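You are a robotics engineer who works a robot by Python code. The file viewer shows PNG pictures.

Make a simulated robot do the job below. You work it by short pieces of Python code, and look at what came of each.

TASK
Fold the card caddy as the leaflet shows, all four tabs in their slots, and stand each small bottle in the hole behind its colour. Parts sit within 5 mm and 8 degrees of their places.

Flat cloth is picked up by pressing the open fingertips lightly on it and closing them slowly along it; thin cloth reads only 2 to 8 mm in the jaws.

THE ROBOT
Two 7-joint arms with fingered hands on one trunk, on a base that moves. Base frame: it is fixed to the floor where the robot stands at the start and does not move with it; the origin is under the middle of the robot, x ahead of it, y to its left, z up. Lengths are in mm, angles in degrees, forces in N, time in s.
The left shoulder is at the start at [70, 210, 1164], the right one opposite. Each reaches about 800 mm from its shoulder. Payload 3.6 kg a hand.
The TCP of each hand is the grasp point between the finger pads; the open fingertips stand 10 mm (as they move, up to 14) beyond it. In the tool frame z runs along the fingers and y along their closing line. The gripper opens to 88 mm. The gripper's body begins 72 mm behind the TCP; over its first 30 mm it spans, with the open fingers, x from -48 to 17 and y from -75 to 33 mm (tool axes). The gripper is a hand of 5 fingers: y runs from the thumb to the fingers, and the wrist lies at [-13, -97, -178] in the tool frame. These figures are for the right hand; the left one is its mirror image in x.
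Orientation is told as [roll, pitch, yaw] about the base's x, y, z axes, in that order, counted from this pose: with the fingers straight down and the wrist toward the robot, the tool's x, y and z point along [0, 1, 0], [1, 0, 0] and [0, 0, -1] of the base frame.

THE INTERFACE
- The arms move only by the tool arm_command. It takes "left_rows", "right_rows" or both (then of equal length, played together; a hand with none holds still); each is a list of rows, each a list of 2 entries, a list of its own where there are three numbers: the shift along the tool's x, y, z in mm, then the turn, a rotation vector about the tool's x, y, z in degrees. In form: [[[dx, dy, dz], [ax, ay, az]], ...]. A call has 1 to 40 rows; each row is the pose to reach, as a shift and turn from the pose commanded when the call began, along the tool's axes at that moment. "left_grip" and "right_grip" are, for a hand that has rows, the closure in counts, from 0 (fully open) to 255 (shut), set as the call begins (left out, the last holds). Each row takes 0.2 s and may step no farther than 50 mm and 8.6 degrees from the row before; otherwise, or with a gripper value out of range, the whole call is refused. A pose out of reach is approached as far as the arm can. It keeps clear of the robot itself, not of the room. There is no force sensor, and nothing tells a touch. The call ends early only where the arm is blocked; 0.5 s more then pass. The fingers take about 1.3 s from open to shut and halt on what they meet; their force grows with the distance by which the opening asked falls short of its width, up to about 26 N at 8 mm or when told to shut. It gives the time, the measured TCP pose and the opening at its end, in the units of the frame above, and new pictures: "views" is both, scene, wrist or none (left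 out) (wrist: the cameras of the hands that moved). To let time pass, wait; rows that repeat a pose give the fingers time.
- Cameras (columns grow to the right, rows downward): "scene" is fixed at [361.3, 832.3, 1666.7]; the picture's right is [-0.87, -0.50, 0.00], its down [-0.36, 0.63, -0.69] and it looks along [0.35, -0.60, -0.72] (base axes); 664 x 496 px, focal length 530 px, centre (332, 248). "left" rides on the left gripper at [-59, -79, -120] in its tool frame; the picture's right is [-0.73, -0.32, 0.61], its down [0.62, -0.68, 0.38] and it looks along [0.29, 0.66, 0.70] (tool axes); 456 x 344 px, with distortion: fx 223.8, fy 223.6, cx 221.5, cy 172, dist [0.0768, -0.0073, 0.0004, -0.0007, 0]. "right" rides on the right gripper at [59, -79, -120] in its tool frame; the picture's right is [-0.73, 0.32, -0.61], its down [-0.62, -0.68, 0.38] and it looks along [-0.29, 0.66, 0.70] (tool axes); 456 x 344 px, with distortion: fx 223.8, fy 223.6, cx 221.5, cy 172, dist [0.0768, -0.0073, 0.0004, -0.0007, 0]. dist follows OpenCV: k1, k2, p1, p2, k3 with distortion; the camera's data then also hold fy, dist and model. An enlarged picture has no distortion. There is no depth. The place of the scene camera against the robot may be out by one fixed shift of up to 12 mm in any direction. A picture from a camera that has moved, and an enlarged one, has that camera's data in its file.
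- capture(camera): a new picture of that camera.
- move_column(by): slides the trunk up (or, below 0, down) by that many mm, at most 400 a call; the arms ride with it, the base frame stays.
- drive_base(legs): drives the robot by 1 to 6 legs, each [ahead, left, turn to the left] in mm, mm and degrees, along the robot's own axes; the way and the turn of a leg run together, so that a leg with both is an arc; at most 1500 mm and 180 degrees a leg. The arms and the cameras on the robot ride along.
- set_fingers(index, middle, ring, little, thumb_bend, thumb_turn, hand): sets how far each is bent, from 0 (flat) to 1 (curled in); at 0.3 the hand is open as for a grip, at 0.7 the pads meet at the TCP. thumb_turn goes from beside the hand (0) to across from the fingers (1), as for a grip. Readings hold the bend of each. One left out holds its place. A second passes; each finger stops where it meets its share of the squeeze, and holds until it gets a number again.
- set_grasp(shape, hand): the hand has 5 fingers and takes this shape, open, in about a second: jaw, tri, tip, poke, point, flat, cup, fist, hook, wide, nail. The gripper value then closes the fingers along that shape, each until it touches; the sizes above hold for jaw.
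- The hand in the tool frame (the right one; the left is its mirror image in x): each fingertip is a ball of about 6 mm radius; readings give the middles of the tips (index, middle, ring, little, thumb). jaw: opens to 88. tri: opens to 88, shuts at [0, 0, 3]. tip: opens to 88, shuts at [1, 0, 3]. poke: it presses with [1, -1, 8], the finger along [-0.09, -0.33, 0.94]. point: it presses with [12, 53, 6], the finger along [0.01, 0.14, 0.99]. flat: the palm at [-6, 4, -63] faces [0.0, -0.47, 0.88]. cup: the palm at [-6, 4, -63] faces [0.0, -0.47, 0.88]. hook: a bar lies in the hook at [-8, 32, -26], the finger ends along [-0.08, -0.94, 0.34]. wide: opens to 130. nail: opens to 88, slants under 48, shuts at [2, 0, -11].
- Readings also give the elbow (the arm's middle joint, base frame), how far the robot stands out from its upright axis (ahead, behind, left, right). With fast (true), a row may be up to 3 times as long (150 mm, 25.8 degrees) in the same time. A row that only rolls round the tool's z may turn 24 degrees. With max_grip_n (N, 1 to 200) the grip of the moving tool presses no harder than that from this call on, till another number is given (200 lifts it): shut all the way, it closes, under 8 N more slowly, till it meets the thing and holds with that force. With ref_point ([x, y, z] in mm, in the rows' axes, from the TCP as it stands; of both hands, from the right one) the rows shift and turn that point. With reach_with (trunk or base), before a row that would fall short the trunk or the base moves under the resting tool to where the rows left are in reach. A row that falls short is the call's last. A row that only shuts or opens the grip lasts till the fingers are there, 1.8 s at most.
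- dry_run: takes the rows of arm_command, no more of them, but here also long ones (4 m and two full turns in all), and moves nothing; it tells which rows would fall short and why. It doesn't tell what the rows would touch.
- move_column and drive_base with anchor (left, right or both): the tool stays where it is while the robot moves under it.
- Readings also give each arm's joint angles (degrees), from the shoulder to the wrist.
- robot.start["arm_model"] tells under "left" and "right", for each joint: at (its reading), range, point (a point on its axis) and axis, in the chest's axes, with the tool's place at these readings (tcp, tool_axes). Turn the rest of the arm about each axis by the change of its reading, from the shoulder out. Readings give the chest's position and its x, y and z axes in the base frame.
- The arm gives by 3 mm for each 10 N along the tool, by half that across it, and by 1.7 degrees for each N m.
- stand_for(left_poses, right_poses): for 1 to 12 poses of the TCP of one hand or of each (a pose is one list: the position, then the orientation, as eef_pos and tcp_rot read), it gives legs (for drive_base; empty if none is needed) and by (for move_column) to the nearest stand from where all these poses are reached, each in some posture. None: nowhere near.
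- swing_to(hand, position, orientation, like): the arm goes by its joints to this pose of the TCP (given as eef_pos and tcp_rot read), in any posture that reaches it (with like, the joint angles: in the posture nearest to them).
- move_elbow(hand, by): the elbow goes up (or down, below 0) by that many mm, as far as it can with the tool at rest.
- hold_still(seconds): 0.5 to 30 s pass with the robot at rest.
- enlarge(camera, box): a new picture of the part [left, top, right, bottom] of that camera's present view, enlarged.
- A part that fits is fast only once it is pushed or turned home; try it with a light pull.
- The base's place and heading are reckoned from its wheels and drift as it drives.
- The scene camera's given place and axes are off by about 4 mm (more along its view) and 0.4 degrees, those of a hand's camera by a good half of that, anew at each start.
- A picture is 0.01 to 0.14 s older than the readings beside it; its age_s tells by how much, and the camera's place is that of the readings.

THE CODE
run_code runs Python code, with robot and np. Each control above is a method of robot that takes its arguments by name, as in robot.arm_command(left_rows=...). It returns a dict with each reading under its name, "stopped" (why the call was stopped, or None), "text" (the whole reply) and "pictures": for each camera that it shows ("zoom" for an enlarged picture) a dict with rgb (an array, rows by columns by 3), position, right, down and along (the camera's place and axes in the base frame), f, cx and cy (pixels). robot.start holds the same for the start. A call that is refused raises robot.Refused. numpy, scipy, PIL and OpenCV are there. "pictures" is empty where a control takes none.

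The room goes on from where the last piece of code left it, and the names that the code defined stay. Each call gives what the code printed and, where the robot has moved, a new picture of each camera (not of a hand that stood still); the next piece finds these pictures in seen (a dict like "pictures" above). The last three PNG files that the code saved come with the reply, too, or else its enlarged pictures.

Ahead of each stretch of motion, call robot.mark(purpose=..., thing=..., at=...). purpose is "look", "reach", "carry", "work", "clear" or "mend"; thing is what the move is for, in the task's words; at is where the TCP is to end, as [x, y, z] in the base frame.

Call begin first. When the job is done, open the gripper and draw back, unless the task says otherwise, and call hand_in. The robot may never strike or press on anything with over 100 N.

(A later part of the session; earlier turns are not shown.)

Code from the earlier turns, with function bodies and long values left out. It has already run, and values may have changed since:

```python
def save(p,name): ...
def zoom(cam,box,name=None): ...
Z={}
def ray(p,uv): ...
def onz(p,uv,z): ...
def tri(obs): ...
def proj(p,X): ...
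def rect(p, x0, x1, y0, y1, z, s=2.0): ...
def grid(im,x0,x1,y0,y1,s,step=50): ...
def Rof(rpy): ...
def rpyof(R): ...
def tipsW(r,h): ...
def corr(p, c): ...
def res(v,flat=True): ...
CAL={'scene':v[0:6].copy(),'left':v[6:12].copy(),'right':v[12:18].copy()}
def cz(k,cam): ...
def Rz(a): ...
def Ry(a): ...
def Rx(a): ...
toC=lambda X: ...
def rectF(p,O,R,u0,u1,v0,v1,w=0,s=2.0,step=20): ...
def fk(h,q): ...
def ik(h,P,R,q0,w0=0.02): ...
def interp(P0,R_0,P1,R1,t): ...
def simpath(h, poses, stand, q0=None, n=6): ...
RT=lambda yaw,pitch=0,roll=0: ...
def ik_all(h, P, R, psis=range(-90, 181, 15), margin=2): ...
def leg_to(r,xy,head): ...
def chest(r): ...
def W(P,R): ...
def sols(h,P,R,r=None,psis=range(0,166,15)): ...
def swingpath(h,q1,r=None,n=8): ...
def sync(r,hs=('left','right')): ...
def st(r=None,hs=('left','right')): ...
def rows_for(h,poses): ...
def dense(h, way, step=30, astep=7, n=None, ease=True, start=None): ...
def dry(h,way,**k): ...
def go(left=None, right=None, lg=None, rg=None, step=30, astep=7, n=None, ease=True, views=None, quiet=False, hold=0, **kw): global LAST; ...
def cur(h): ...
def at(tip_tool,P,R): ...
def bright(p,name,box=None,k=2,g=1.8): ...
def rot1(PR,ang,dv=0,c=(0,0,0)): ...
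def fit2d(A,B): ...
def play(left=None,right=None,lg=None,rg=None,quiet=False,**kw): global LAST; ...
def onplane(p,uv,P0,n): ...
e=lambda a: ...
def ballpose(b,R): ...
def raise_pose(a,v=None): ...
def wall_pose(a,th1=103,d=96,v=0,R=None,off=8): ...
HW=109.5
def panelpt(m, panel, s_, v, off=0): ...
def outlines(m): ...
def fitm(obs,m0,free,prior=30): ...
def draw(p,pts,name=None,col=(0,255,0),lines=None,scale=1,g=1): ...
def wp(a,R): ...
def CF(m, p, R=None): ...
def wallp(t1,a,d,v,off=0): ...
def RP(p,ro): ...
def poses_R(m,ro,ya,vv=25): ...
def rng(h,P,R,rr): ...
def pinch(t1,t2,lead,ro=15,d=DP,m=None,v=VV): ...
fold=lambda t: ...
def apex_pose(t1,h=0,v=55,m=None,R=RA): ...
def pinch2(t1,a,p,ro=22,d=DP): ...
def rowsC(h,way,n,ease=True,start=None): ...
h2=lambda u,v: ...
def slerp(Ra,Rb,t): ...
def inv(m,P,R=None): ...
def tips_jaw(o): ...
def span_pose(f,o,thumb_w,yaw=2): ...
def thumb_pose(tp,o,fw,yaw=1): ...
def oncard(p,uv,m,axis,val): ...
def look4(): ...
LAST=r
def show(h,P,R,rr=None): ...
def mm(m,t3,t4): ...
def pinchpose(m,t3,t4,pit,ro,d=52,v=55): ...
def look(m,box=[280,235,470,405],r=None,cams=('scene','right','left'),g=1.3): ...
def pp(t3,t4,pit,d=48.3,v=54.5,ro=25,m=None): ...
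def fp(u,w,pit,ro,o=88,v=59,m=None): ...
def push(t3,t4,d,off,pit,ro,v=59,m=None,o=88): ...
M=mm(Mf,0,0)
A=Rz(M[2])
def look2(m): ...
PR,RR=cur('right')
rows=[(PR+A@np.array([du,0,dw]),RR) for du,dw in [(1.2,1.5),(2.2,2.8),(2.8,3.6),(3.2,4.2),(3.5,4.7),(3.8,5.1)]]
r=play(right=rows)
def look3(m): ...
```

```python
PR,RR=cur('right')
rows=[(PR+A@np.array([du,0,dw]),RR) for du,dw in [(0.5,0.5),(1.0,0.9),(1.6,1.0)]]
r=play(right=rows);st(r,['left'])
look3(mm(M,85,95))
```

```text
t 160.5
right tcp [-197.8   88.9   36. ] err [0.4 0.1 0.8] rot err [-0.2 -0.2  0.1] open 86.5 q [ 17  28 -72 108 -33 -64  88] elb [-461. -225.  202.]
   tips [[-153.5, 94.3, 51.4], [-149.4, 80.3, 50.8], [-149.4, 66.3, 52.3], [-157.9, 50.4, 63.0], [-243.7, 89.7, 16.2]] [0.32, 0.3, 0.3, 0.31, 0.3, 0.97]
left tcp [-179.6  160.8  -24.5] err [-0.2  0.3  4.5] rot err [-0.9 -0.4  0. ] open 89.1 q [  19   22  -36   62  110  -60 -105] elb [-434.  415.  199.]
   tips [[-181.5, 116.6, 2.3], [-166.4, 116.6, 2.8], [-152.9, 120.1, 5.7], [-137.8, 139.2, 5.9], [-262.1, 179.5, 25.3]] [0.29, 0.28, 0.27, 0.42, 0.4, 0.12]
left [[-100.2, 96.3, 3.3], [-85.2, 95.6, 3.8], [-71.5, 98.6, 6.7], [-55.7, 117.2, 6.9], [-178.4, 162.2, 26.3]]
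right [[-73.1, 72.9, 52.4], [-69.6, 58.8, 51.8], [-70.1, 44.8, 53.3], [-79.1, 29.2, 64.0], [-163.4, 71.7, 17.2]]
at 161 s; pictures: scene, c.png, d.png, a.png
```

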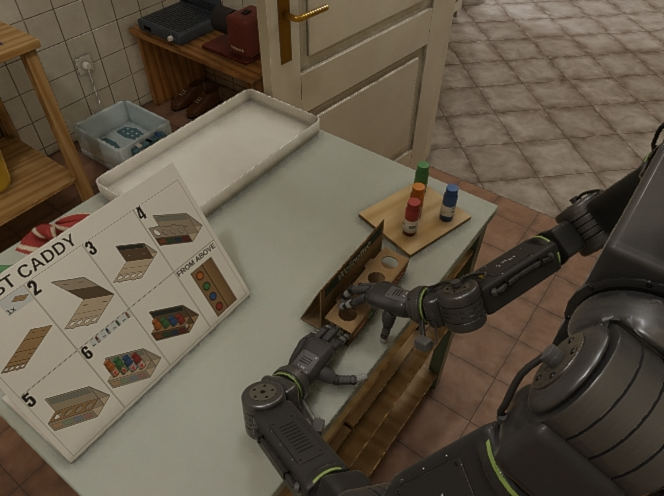

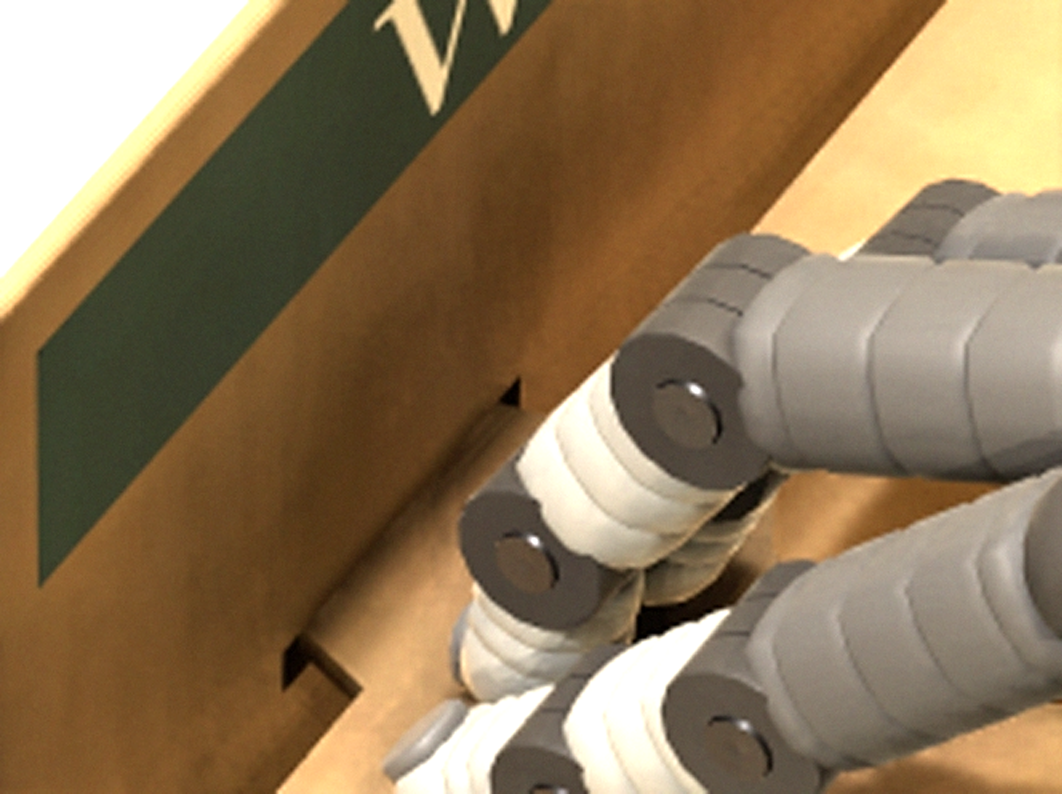

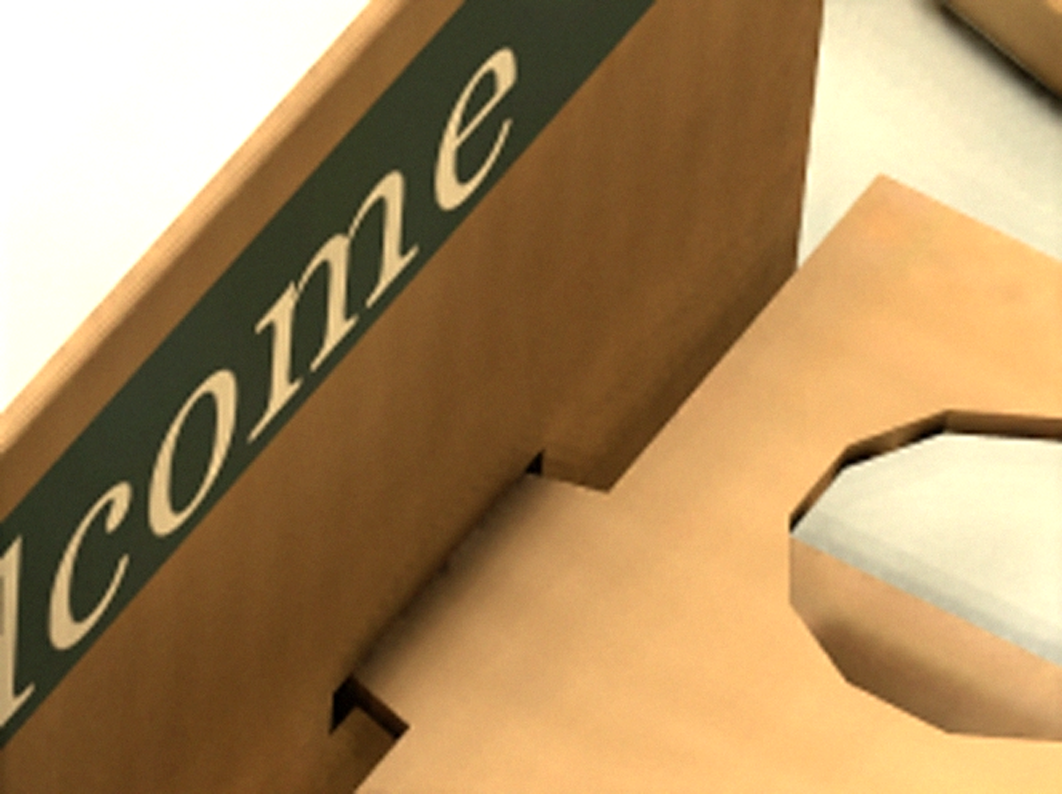

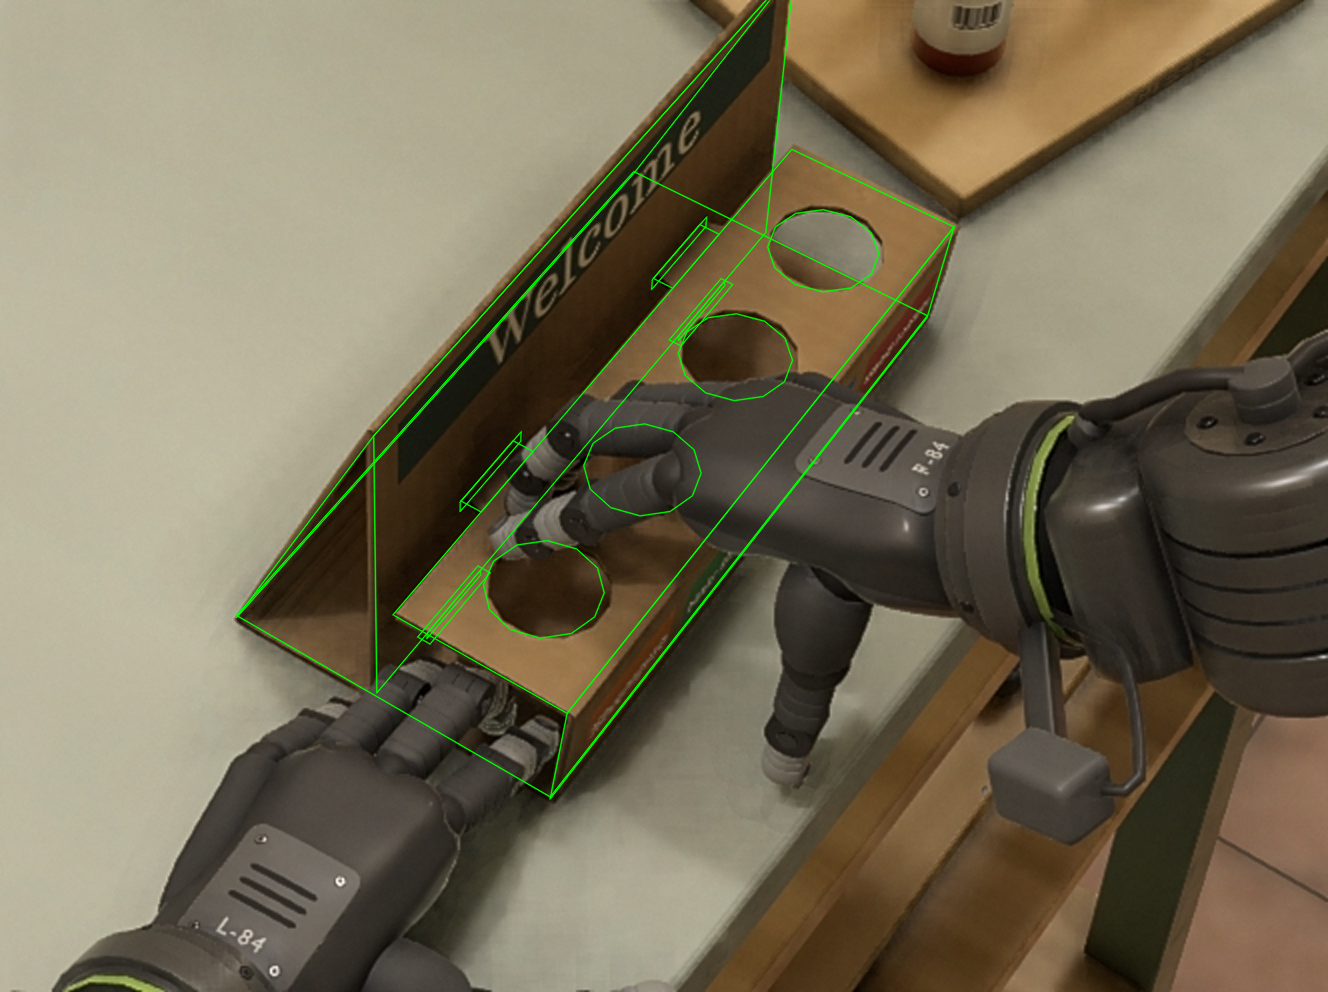

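```python
PR,RR=cur('right')
r=play(right=[(PR+[0,0,-0.6],RR)],max_grip_n=14,quiet=True)
robot.mark(purpose='work',thing='front of the caddy: press the shelf tabs home',at=W(*cur('right'))[0].round().tolist())
r=robot.set_fingers(hand='right',thumb_bend=0.79);LAST=r;st(r)
look3(mm(M,90,90))
```

```text
left tcp [-178.2  161.   -24.9] err [1.1 0.5 4.1] rot err [-0.9 -0.5  0.2] open 89.8 q [  19   22  -36   62  110  -60 -105] elb [-435.  416.  200.]
   tips [[-178.4, 116.6, 3.2], [-164.9, 116.9, 4.8], [-151.4, 120.3, 5.4], [-136.4, 139.5, 5.6], [-260.8, 179.5, 24.8]] [0.29, 0.28, 0.27, 0.42, 0.4, 0.12]
right tcp [-199.5   89.7   35.3] err [-1.3  0.9  0.7] rot err [-0.3 -0.1  0.3] open 28.5 q [ 17  28 -72 108 -33 -64  88] elb [-463. -225.  202.]
   tips [[-154.1, 94.7, 51.6], [-149.8, 80.8, 50.5], [-151.0, 67.3, 51.6], [-159.4, 51.4, 62.3], [-195.7, 95.1, 39.1]] [0.31, 0.28, 0.3, 0.31, 0.82, 0.99]
left [[-97.1, 96.1, 4.2], [-83.6, 95.9, 5.8], [-70.1, 98.8, 6.4], [-54.3, 117.4, 6.6], [-177.1, 162.1, 25.8]]
right [[-73.7, 73.4, 52.6], [-69.9, 59.3, 51.5], [-71.7, 45.8, 52.6], [-80.6, 30.2, 63.3], [-115.2, 75.3, 40.1]]
at 163 s; pictures: scene, right, c.png, d.png, a.png
```

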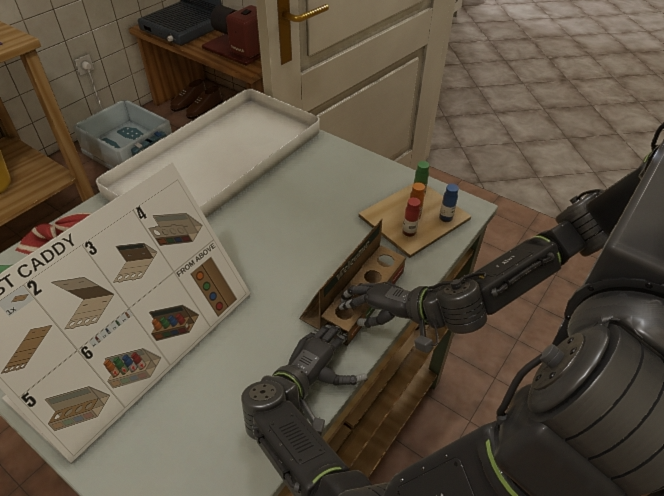

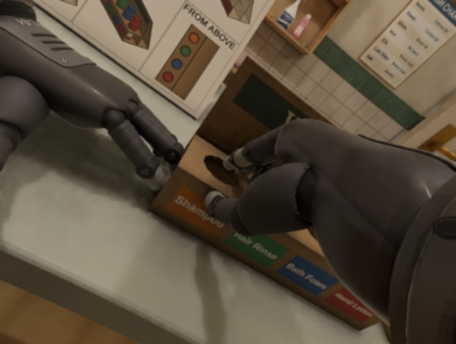

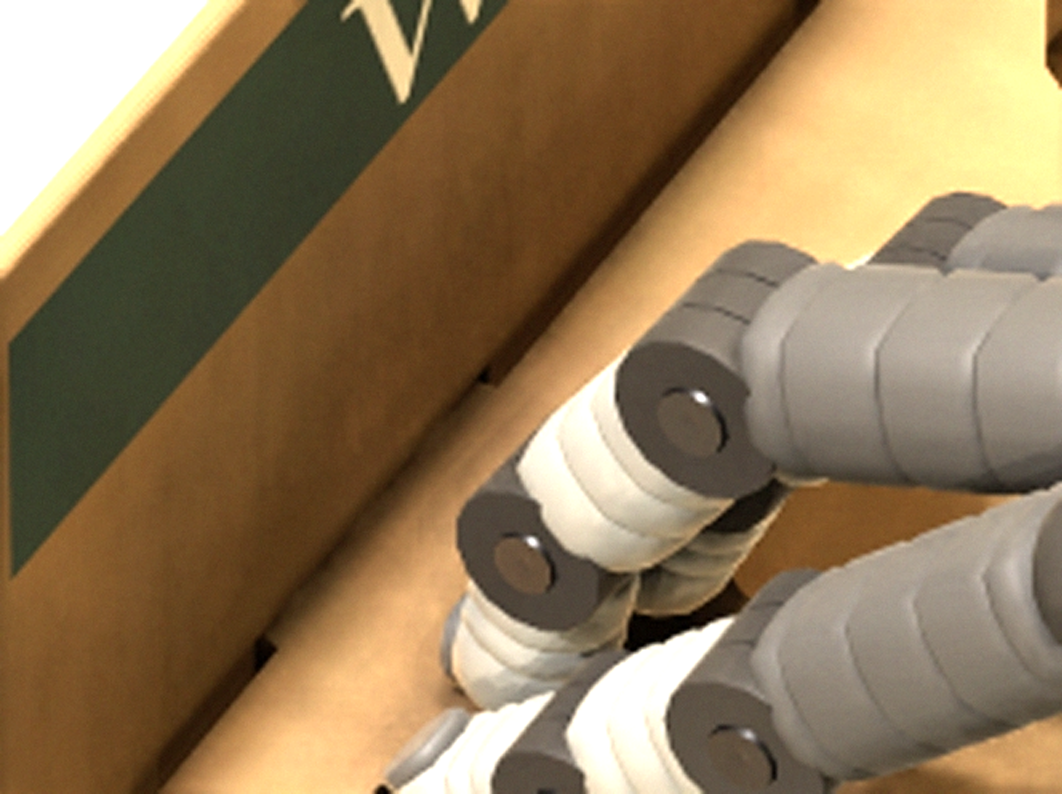

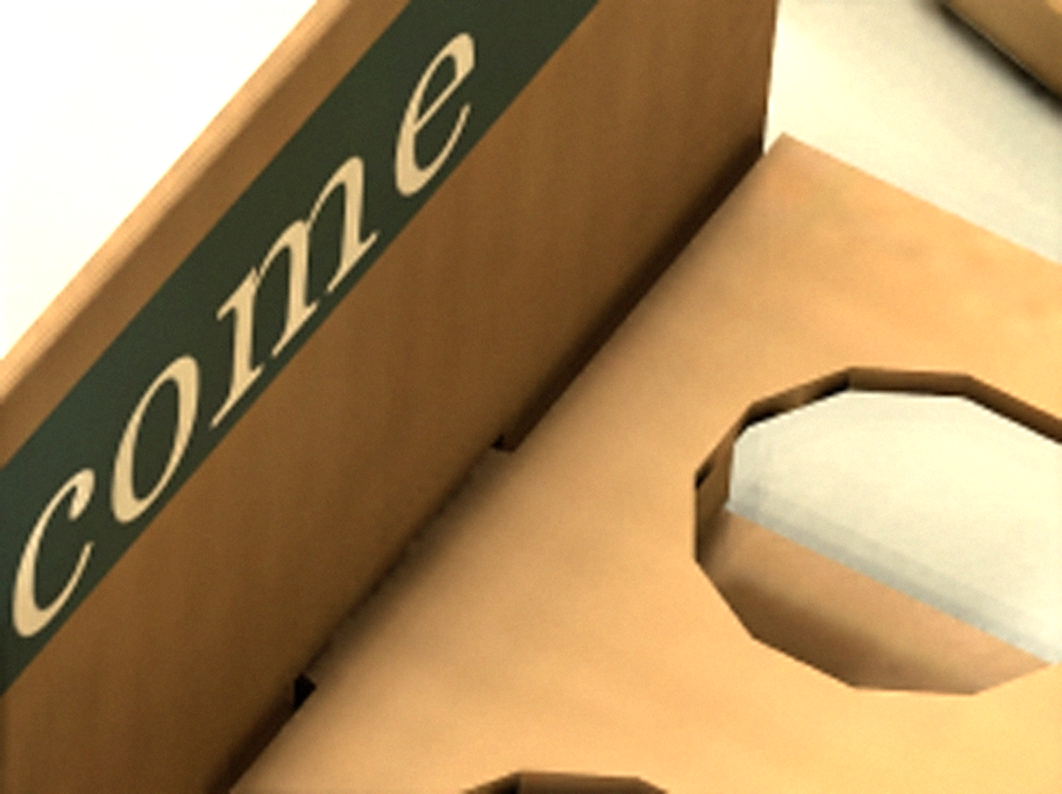

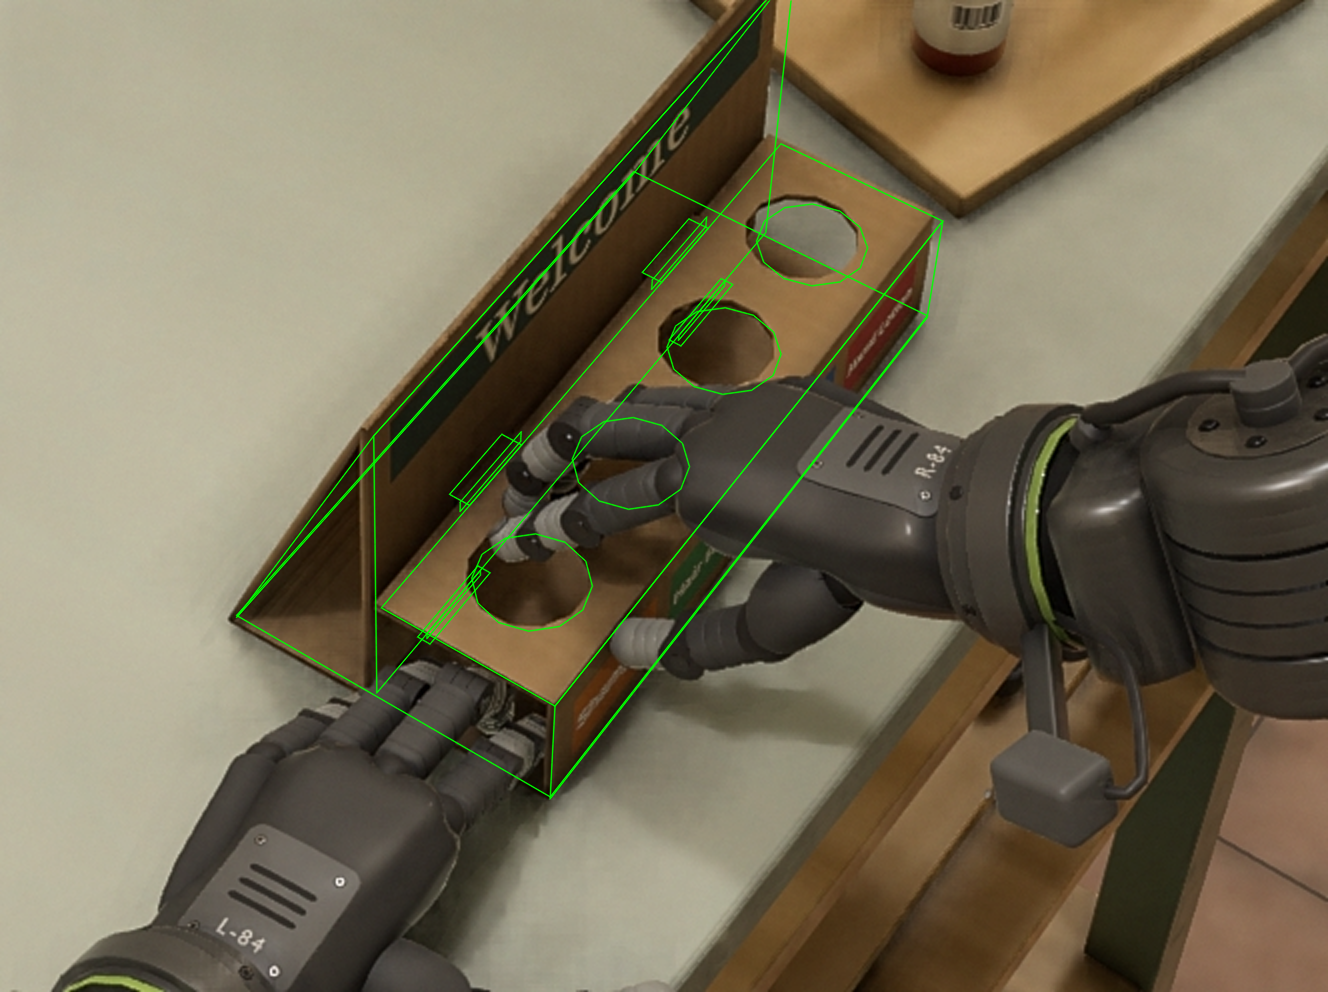

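```python
PR,RR=cur('right')
rows=[(PR+A@np.array([du,0,0]),RR) for du in (1.5,3,4)]
r=play(right=rows);st(r,['left'])
look3(mm(M,90,90))
```

```text
t 164.2
right tcp [-193.8   89.    36.8] err [0.4 0.1 2.2] rot err [-0.4 -0.4  0.1] open 32.3 q [ 18  28 -72 108 -32 -64  88] elb [-463. -222.  200.]
   tips [[-148.5, 94.0, 53.3], [-146.2, 81.5, 51.7], [-145.5, 66.5, 53.4], [-153.9, 50.7, 64.1], [-193.2, 91.0, 38.1]] [0.31, 0.3, 0.3, 0.31, 0.74, 1.0]
left tcp [-178.5  161.6  -24.5] err [0.9 1.1 4.5] rot err [-0.7 -0.3  0.2] open 89.8 q [  19   22  -36   62  110  -60 -105] elb [-435.  413.  201.]
   tips [[-180.5, 115.9, 5.9], [-165.3, 116.3, 5.4], [-151.6, 120.9, 5.6], [-136.6, 140.0, 5.8], [-260.9, 180.0, 25.5]] [0.26, 0.27, 0.27, 0.42, 0.4, 0.12]
left [[-99.3, 95.5, 6.9], [-84.1, 95.4, 6.4], [-70.2, 99.4, 6.6], [-54.5, 118.0, 6.8], [-177.2, 162.6, 26.5]]
right [[-68.1, 72.4, 54.3], [-66.3, 59.9, 52.7], [-66.1, 44.8, 54.4], [-75.2, 29.3, 65.1], [-112.9, 71.1, 39.1]]
at 164 s; pictures: scene, right, c.png, d.png, a.png
```

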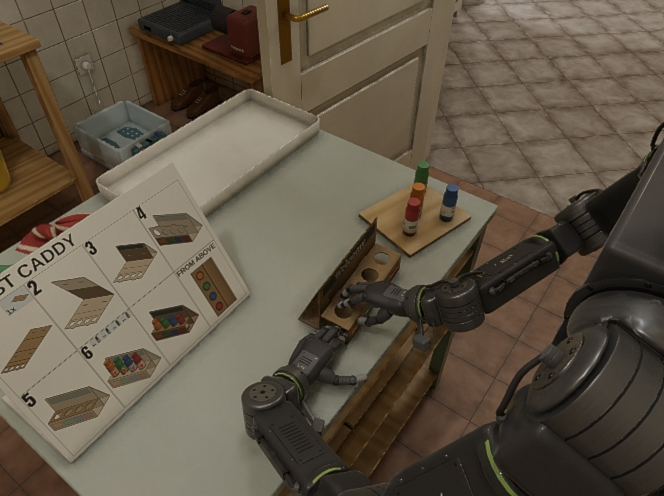

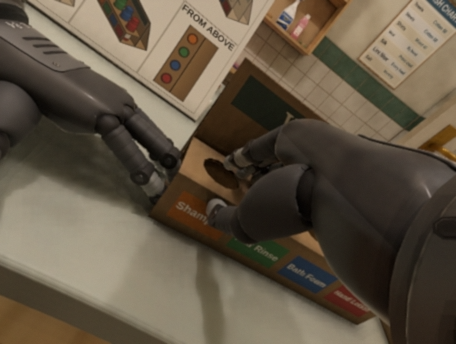

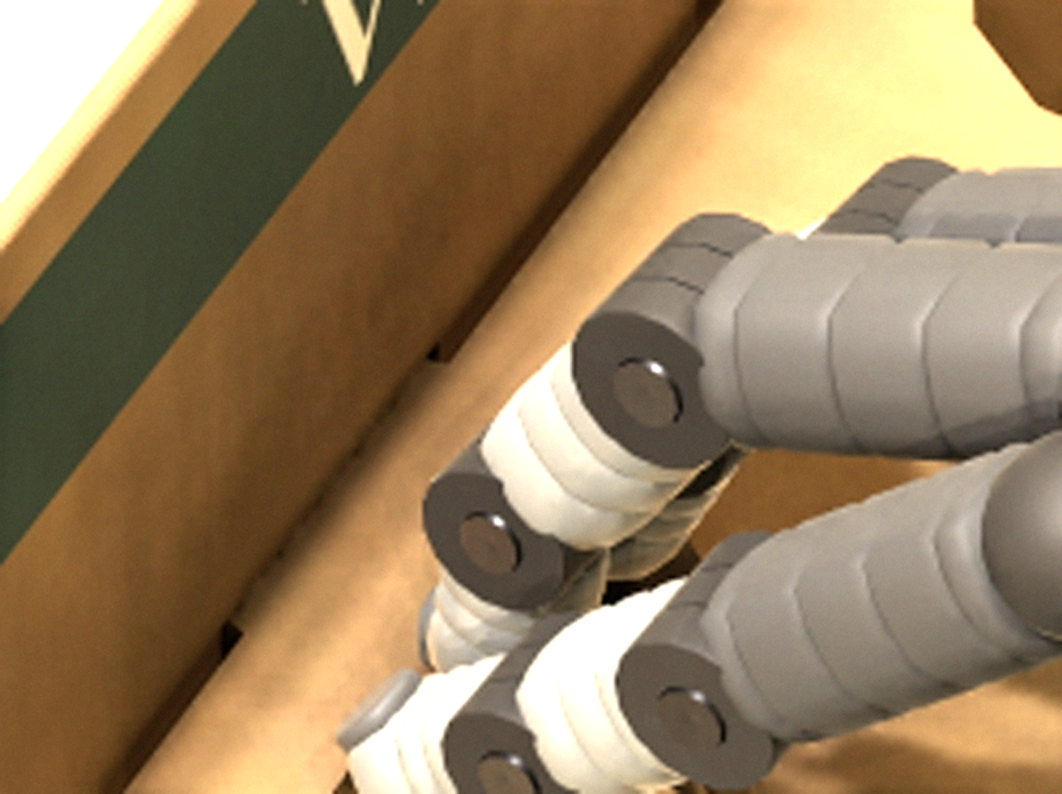

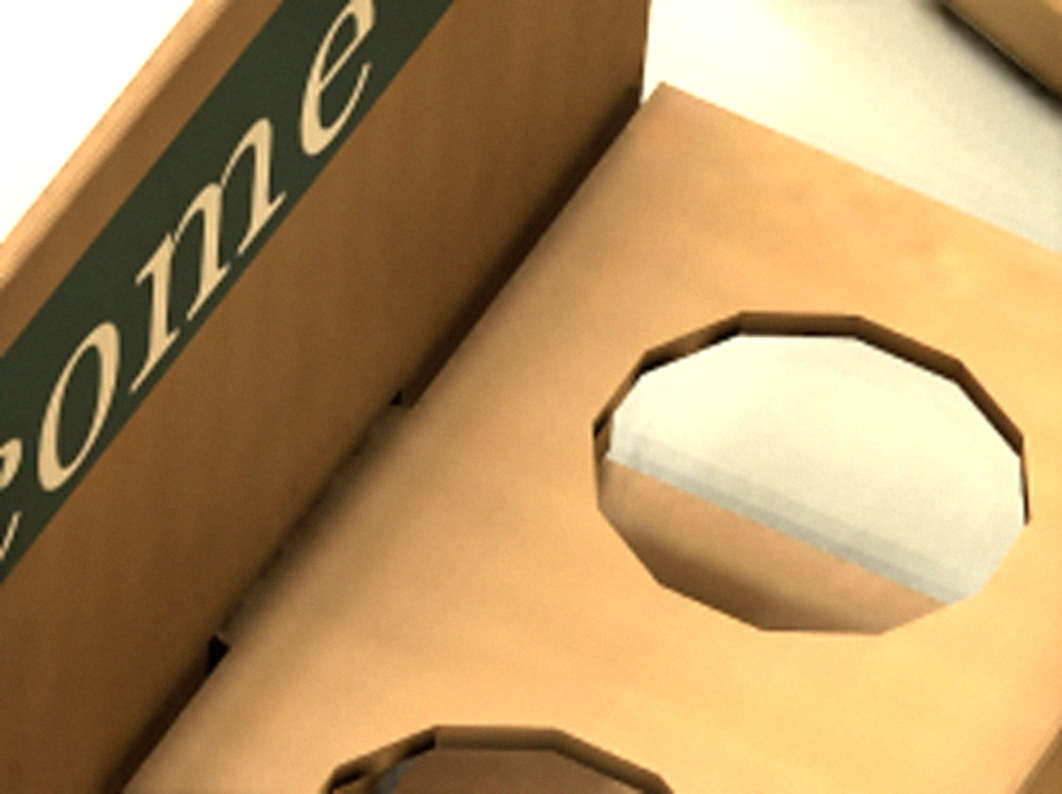

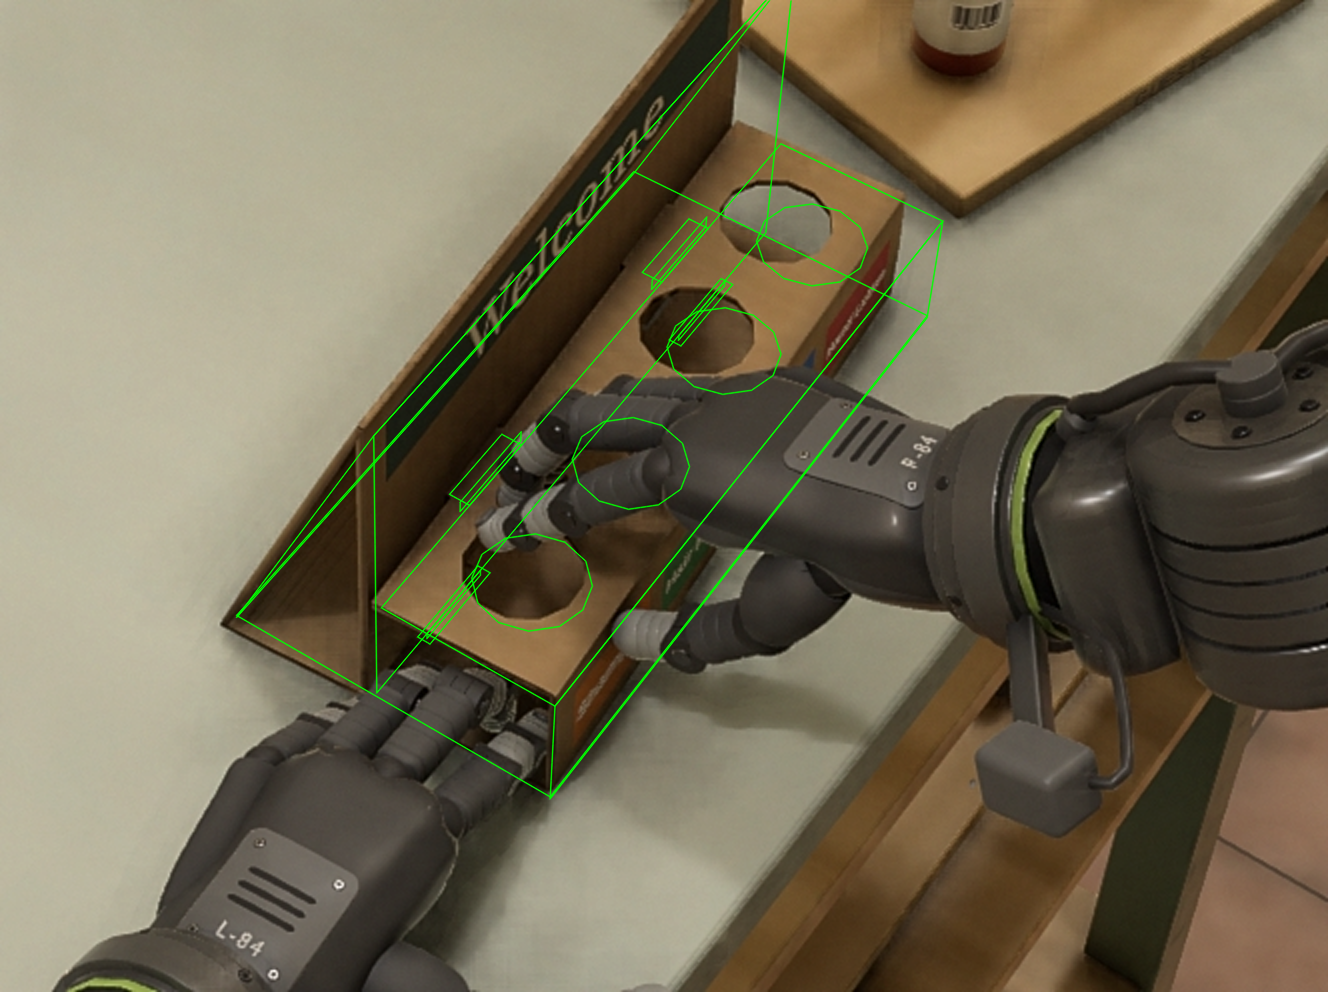

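```python
ps=cz('a','scene')
obs=[(ps,h2(359,429),'back',130.5,HW),(ps,h2(222,625),'base',0,HW),(ps,h2(553,699),'front',45.5,HW),(ps,h2(374,600),'shelf',58,HW,1),(ps,h2(738,122),'shelf',58,-HW,1),(ps,h2(903,195),'front',45.5,-HW),(ps,h2(549,795),'base',110.5,HW),(ps,h2(776,221),'shelf',28.3,-78),(ps,h2(697,330),'shelf',28.3,-26)]
Mf=fitm(obs,mm(M,90,90),[0,1,2,5,6]);M=mm(Mf,0,0)
print(np.round([inv(M,toC(t)) for t in tipsW(LAST,'right')],1).tolist())
robot.mark(purpose='work',thing='shelf of the caddy: check the tabs with a light pull',at=W(*cur('right'))[0].round().tolist())
r=robot.set_fingers(hand='right',thumb_bend=0.5);LAST=r
def look4(m):
    for k,v in (('c',52),('d',-52)):
        uv=proj(corr(Z['s_now'],CAL['scene']),W(CF(m,[-55,v,45]),np.eye(3))[0])[0]
        Z[k]=zoom('scene',[uv[0]-15,uv[1]-14,uv[0]+17,uv[1]+12]);draw(cz(k,'scene'),[],k+'.png',scale=1.3,g=2.6)
    Z['a']=zoom('scene',[285,225,445,375]);draw(cz('a','scene'),[],'a.png',lines=outlines(m),scale=2,g=1.4)
    for h in ('left','right'): print(h,np.round([inv(m,toC(t)) for t in tipsW(LAST,h)],1).tolist())
look4(Mf)
```

```text
fit [-69.1  29.2   5.6 112.8 157.2  89.2  88.3] max px 3.1
[[-72.7, 72.3, 54.3], [-71.7, 59.6, 52.7], [-72.4, 44.6, 54.4], [-82.4, 29.7, 65.1], [-117.5, 73.6, 39.1]]
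left [[-104.4, 98.1, 5.1], [-88.5, 96.1, 4.0], [-72.2, 98.7, 7.0], [-55.4, 116.3, 7.2], [-175.3, 168.2, 26.5]]
right [[-72.9, 71.9, 53.7], [-71.4, 58.1, 52.3], [-72.5, 44.2, 53.6], [-82.5, 29.2, 64.2], [-143.4, 73.7, 24.5]]
at 166 s; pictures: scene, right, c.png, d.png, a.png
```

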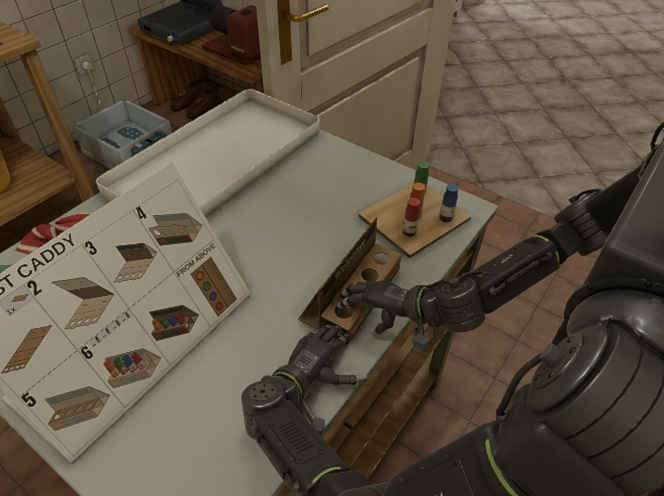

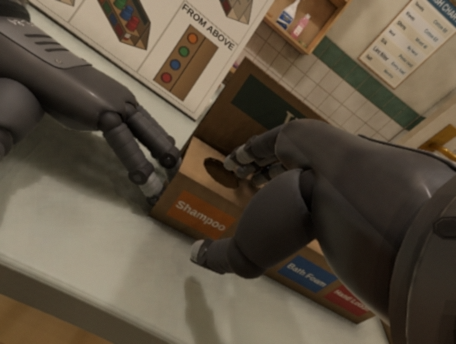

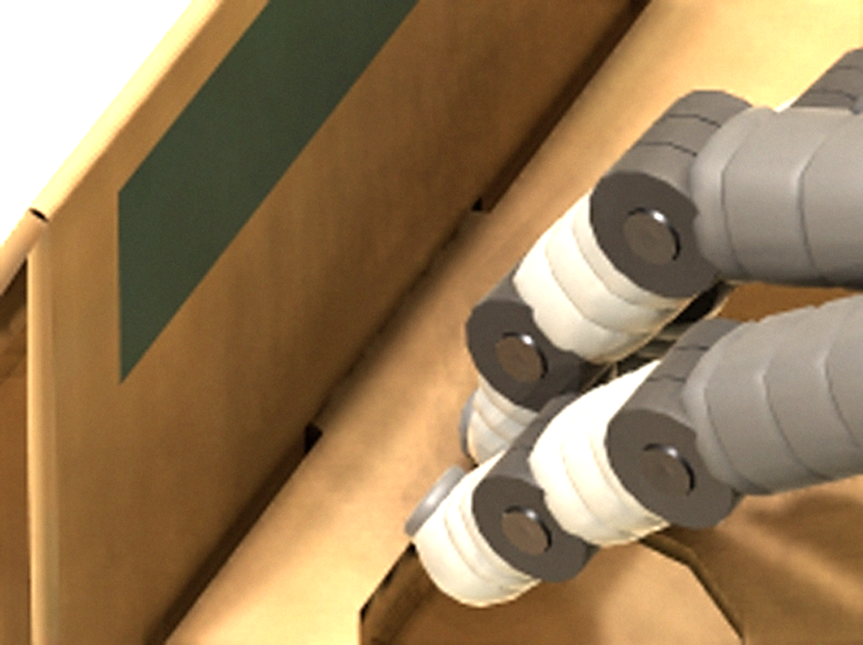

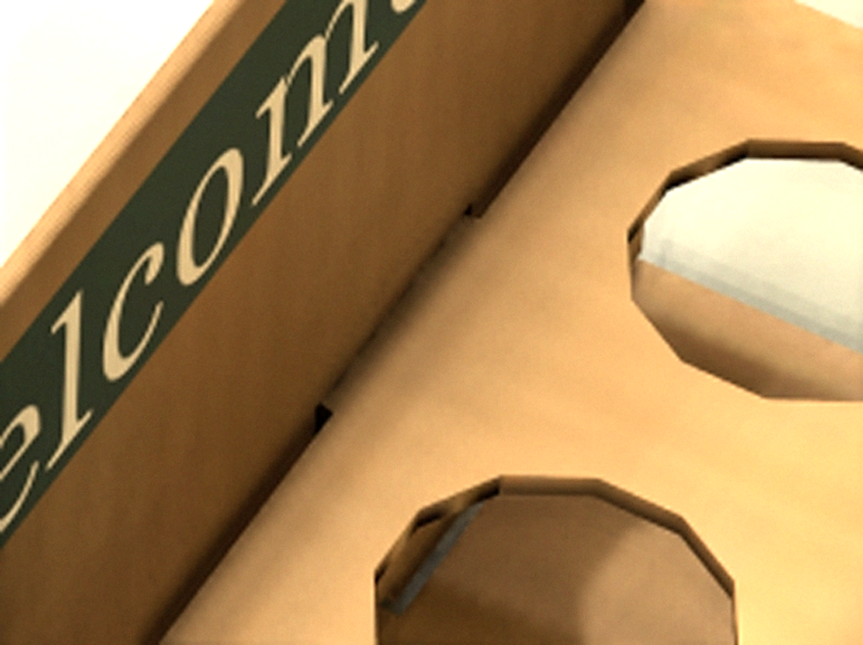

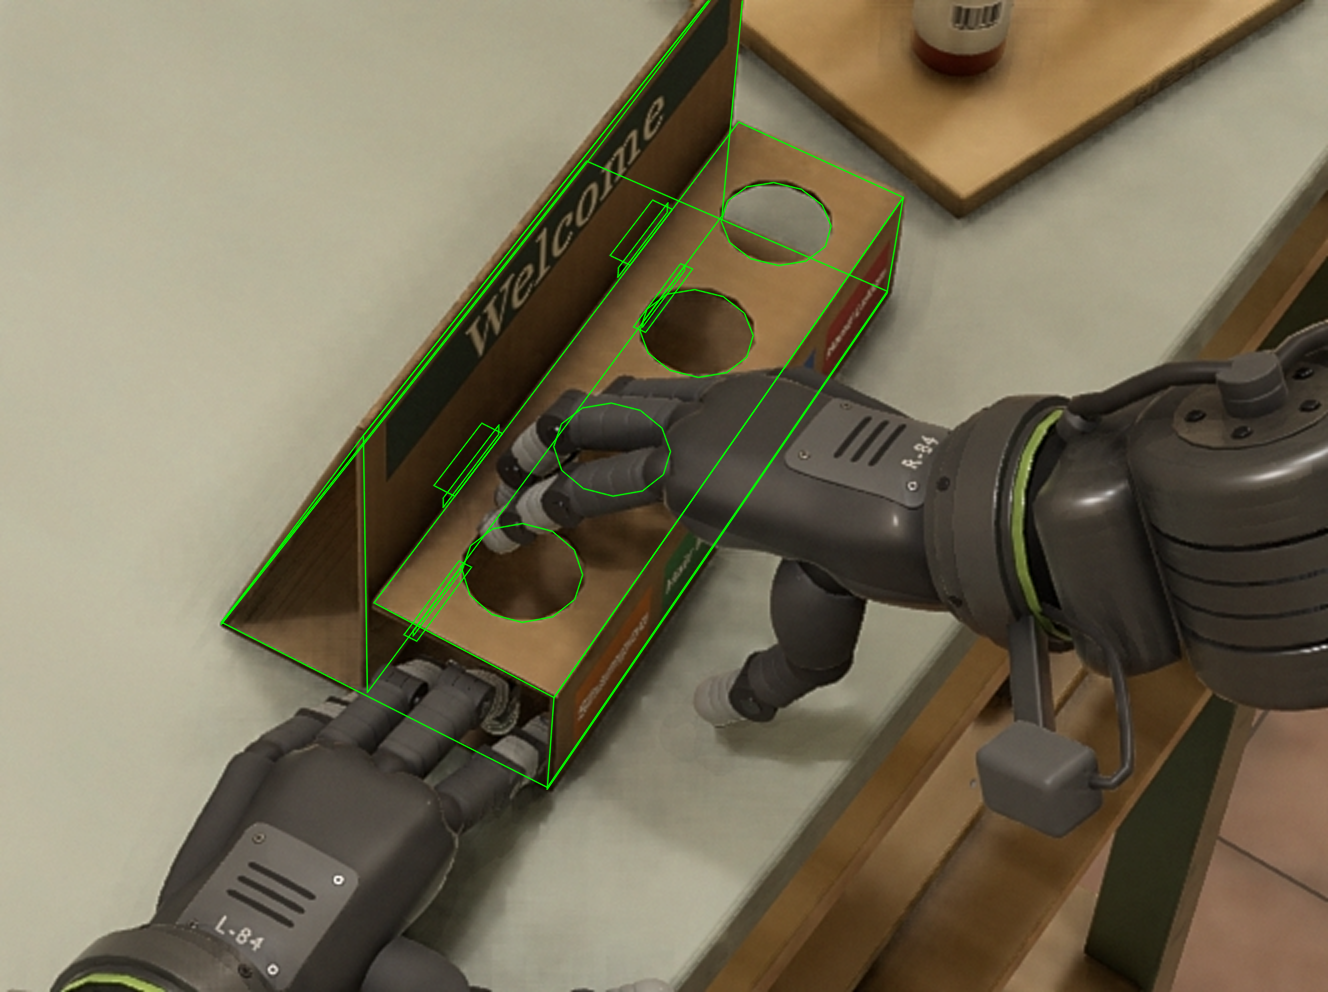

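```python
r=robot.set_fingers(hand='right',index=0.56);LAST=r;st(r)
look4(Mf)
```

```text
left tcp [-177.9  161.   -24. ] err [1.4 0.5 5. ] rot err [-1.  -0.4  0.2] open 88.4 q [  19   22  -36   62  110  -60 -105] elb [-435.  413.  201.]
   tips [[-180.7, 117.0, 4.6], [-166.1, 116.5, 2.7], [-151.1, 120.4, 6.3], [-136.0, 139.6, 6.5], [-260.5, 179.5, 25.8]] [0.27, 0.28, 0.27, 0.42, 0.4, 0.12]
right tcp [-194.    88.7   36.3] err [ 0.2 -0.2  1.7] rot err [-0.1 -0.2  0.1] open 37.3 q [ 18  28 -72 108 -32 -64  88] elb [-463. -222.  200.]
   tips [[-170.7, 94.0, 40.9], [-145.8, 80.0, 51.3], [-145.6, 66.1, 52.6], [-154.0, 50.3, 63.2], [-219.3, 86.9, 23.1]] [0.54, 0.3, 0.3, 0.32, 0.49, 1.0]
left [[-102.5, 98.3, 5.6], [-88.1, 96.4, 3.7], [-72.7, 98.8, 7.3], [-55.9, 116.4, 7.5], [-175.8, 168.3, 26.8]]
right [[-94.8, 74.4, 41.9], [-71.4, 58.1, 52.3], [-72.5, 44.2, 53.6], [-82.5, 29.2, 64.2], [-143.9, 72.0, 24.1]]
at 167 s; pictures: scene, right, c.png, d.png, a.png
```

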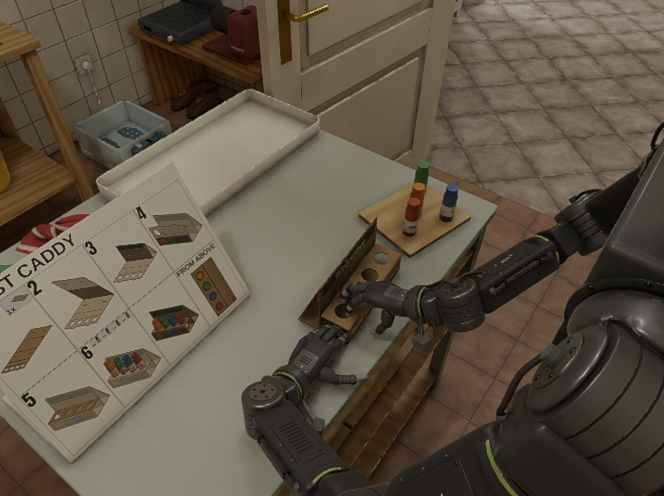

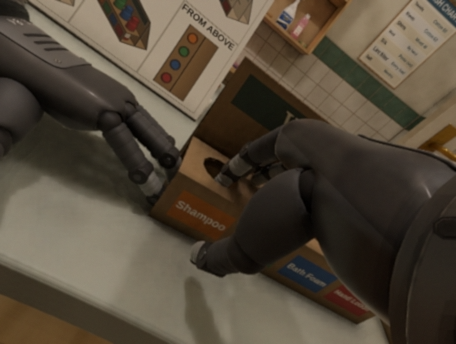

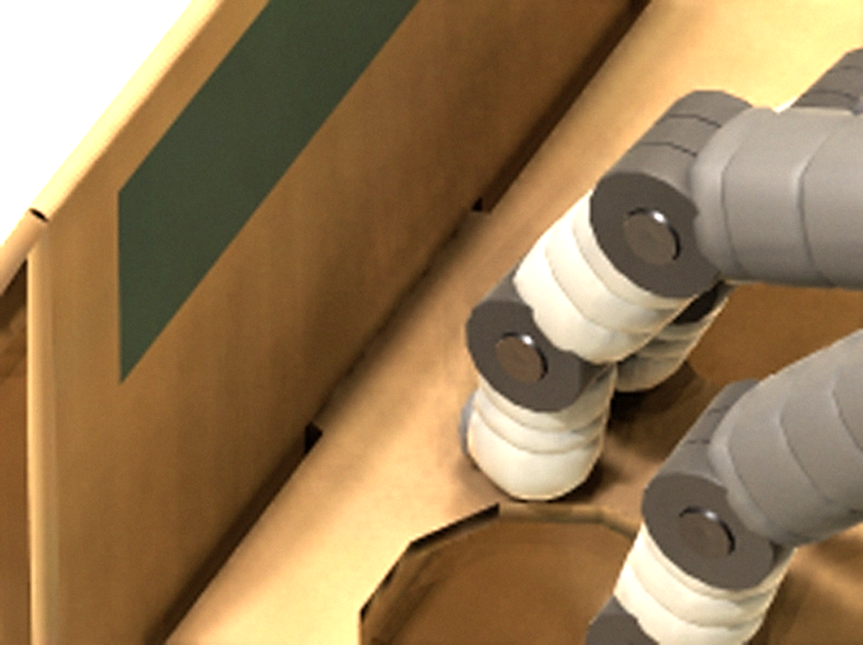

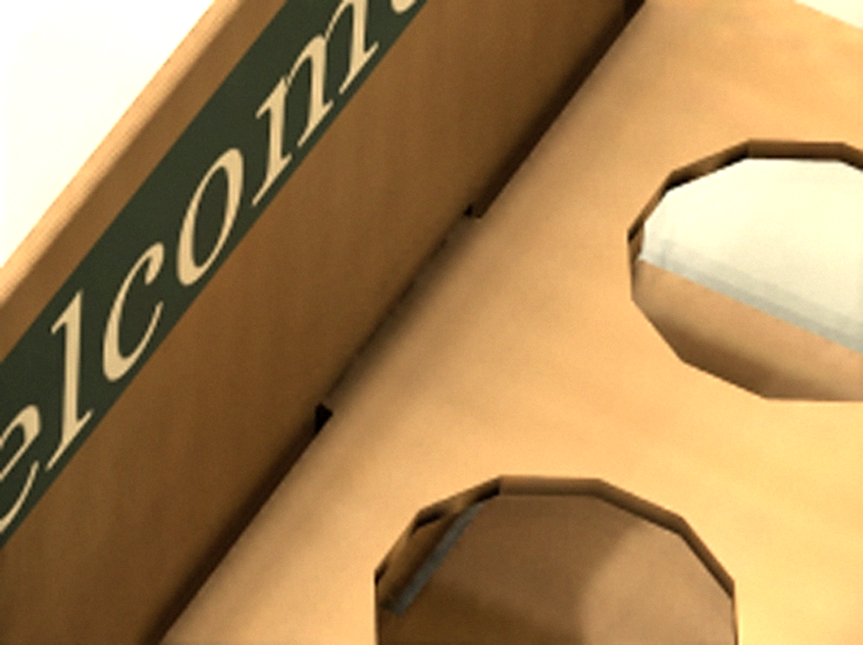

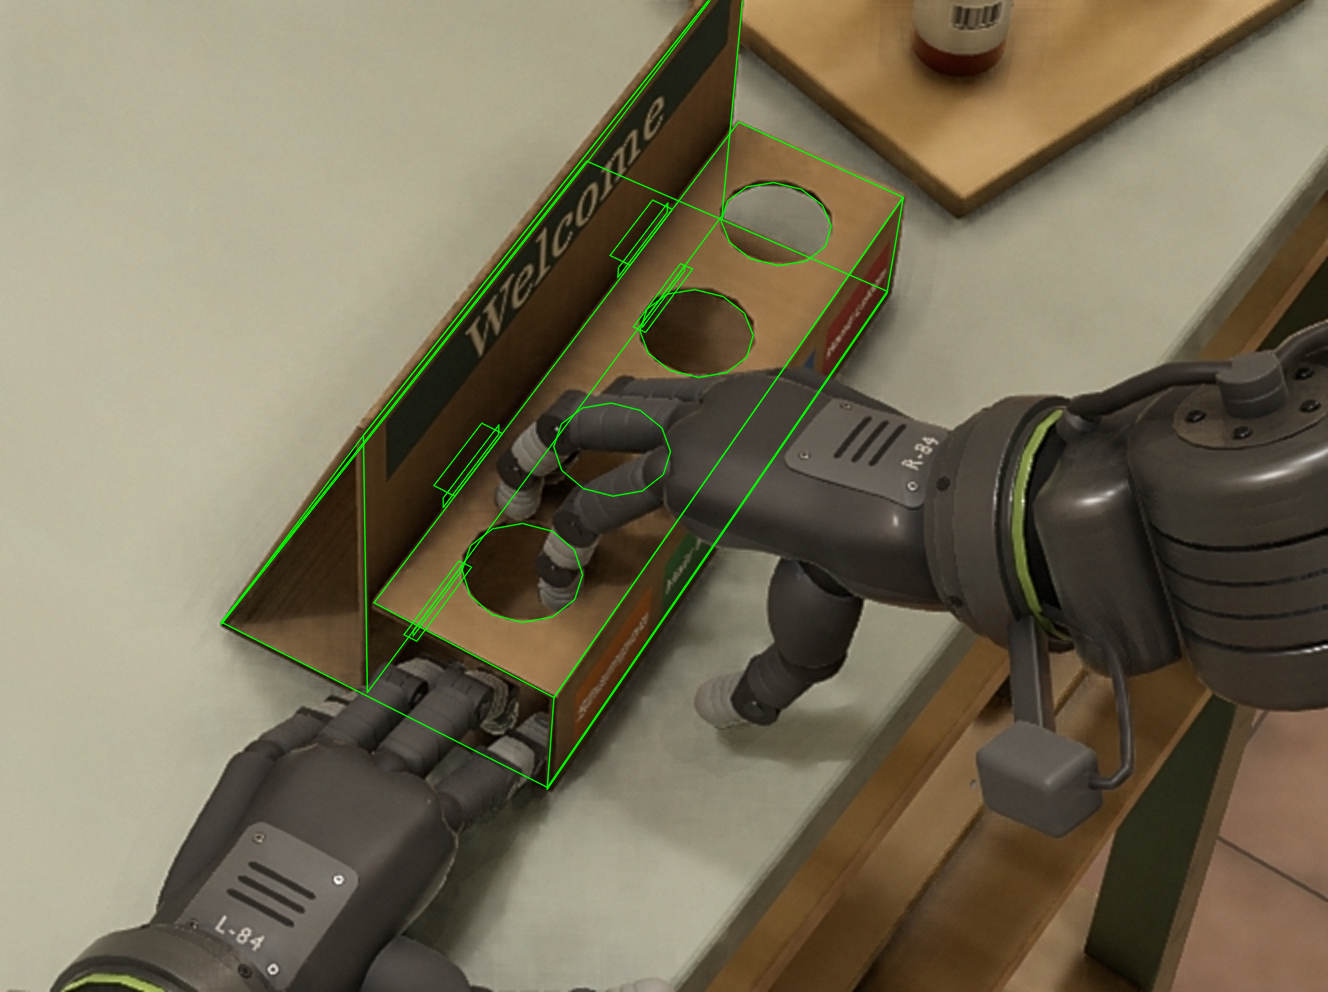

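```python
PR,RR=cur('right');A=Rz(M[2])
rows=[(PR+A@np.array([du,0,dw]),RR) for du,dw in ((-2,1),(-4,1.5),(-5,1.5))]
r=play(right=rows);st(r,['left'])
look4(Mf)
```

```text
t 168.3
right tcp [-196.2   88.2   36.9] err [ 3.  -0.3  0.8] rot err [-0.3  0.   0.1] open 35.0 q [ 17  28 -72 108 -33 -64  88] elb [-463. -225.  204.]
   tips [[-174.9, 92.6, 42.1], [-148.0, 79.7, 51.9], [-147.8, 65.6, 53.1], [-156.2, 49.7, 63.8], [-221.6, 87.7, 25.4]] [0.55, 0.3, 0.3, 0.32, 0.5, 1.0]
left tcp [-179.8  159.8  -23.3] err [-0.4 -0.7  5.7] rot err [-1.  -0.5 -0.1] open 89.0 q [  19   22  -36   62  110  -60 -105] elb [-434.  414.  202.]
   tips [[-182.3, 115.9, 2.9], [-168.3, 115.2, 3.4], [-153.2, 119.0, 7.1], [-138.1, 138.1, 7.2], [-262.3, 178.8, 26.3]] [0.3, 0.28, 0.27, 0.42, 0.4, 0.12]
left [[-104.2, 97.4, 3.9], [-90.4, 95.3, 4.4], [-75.0, 97.6, 8.1], [-58.0, 115.1, 8.2], [-177.7, 167.8, 27.3]]
right [[-99.2, 73.4, 43.1], [-73.7, 58.0, 52.9], [-74.8, 43.9, 54.1], [-84.7, 28.9, 64.8], [-146.1, 73.1, 26.4]]
at 168 s; pictures: scene, right, c.png, d.png, a.png
```

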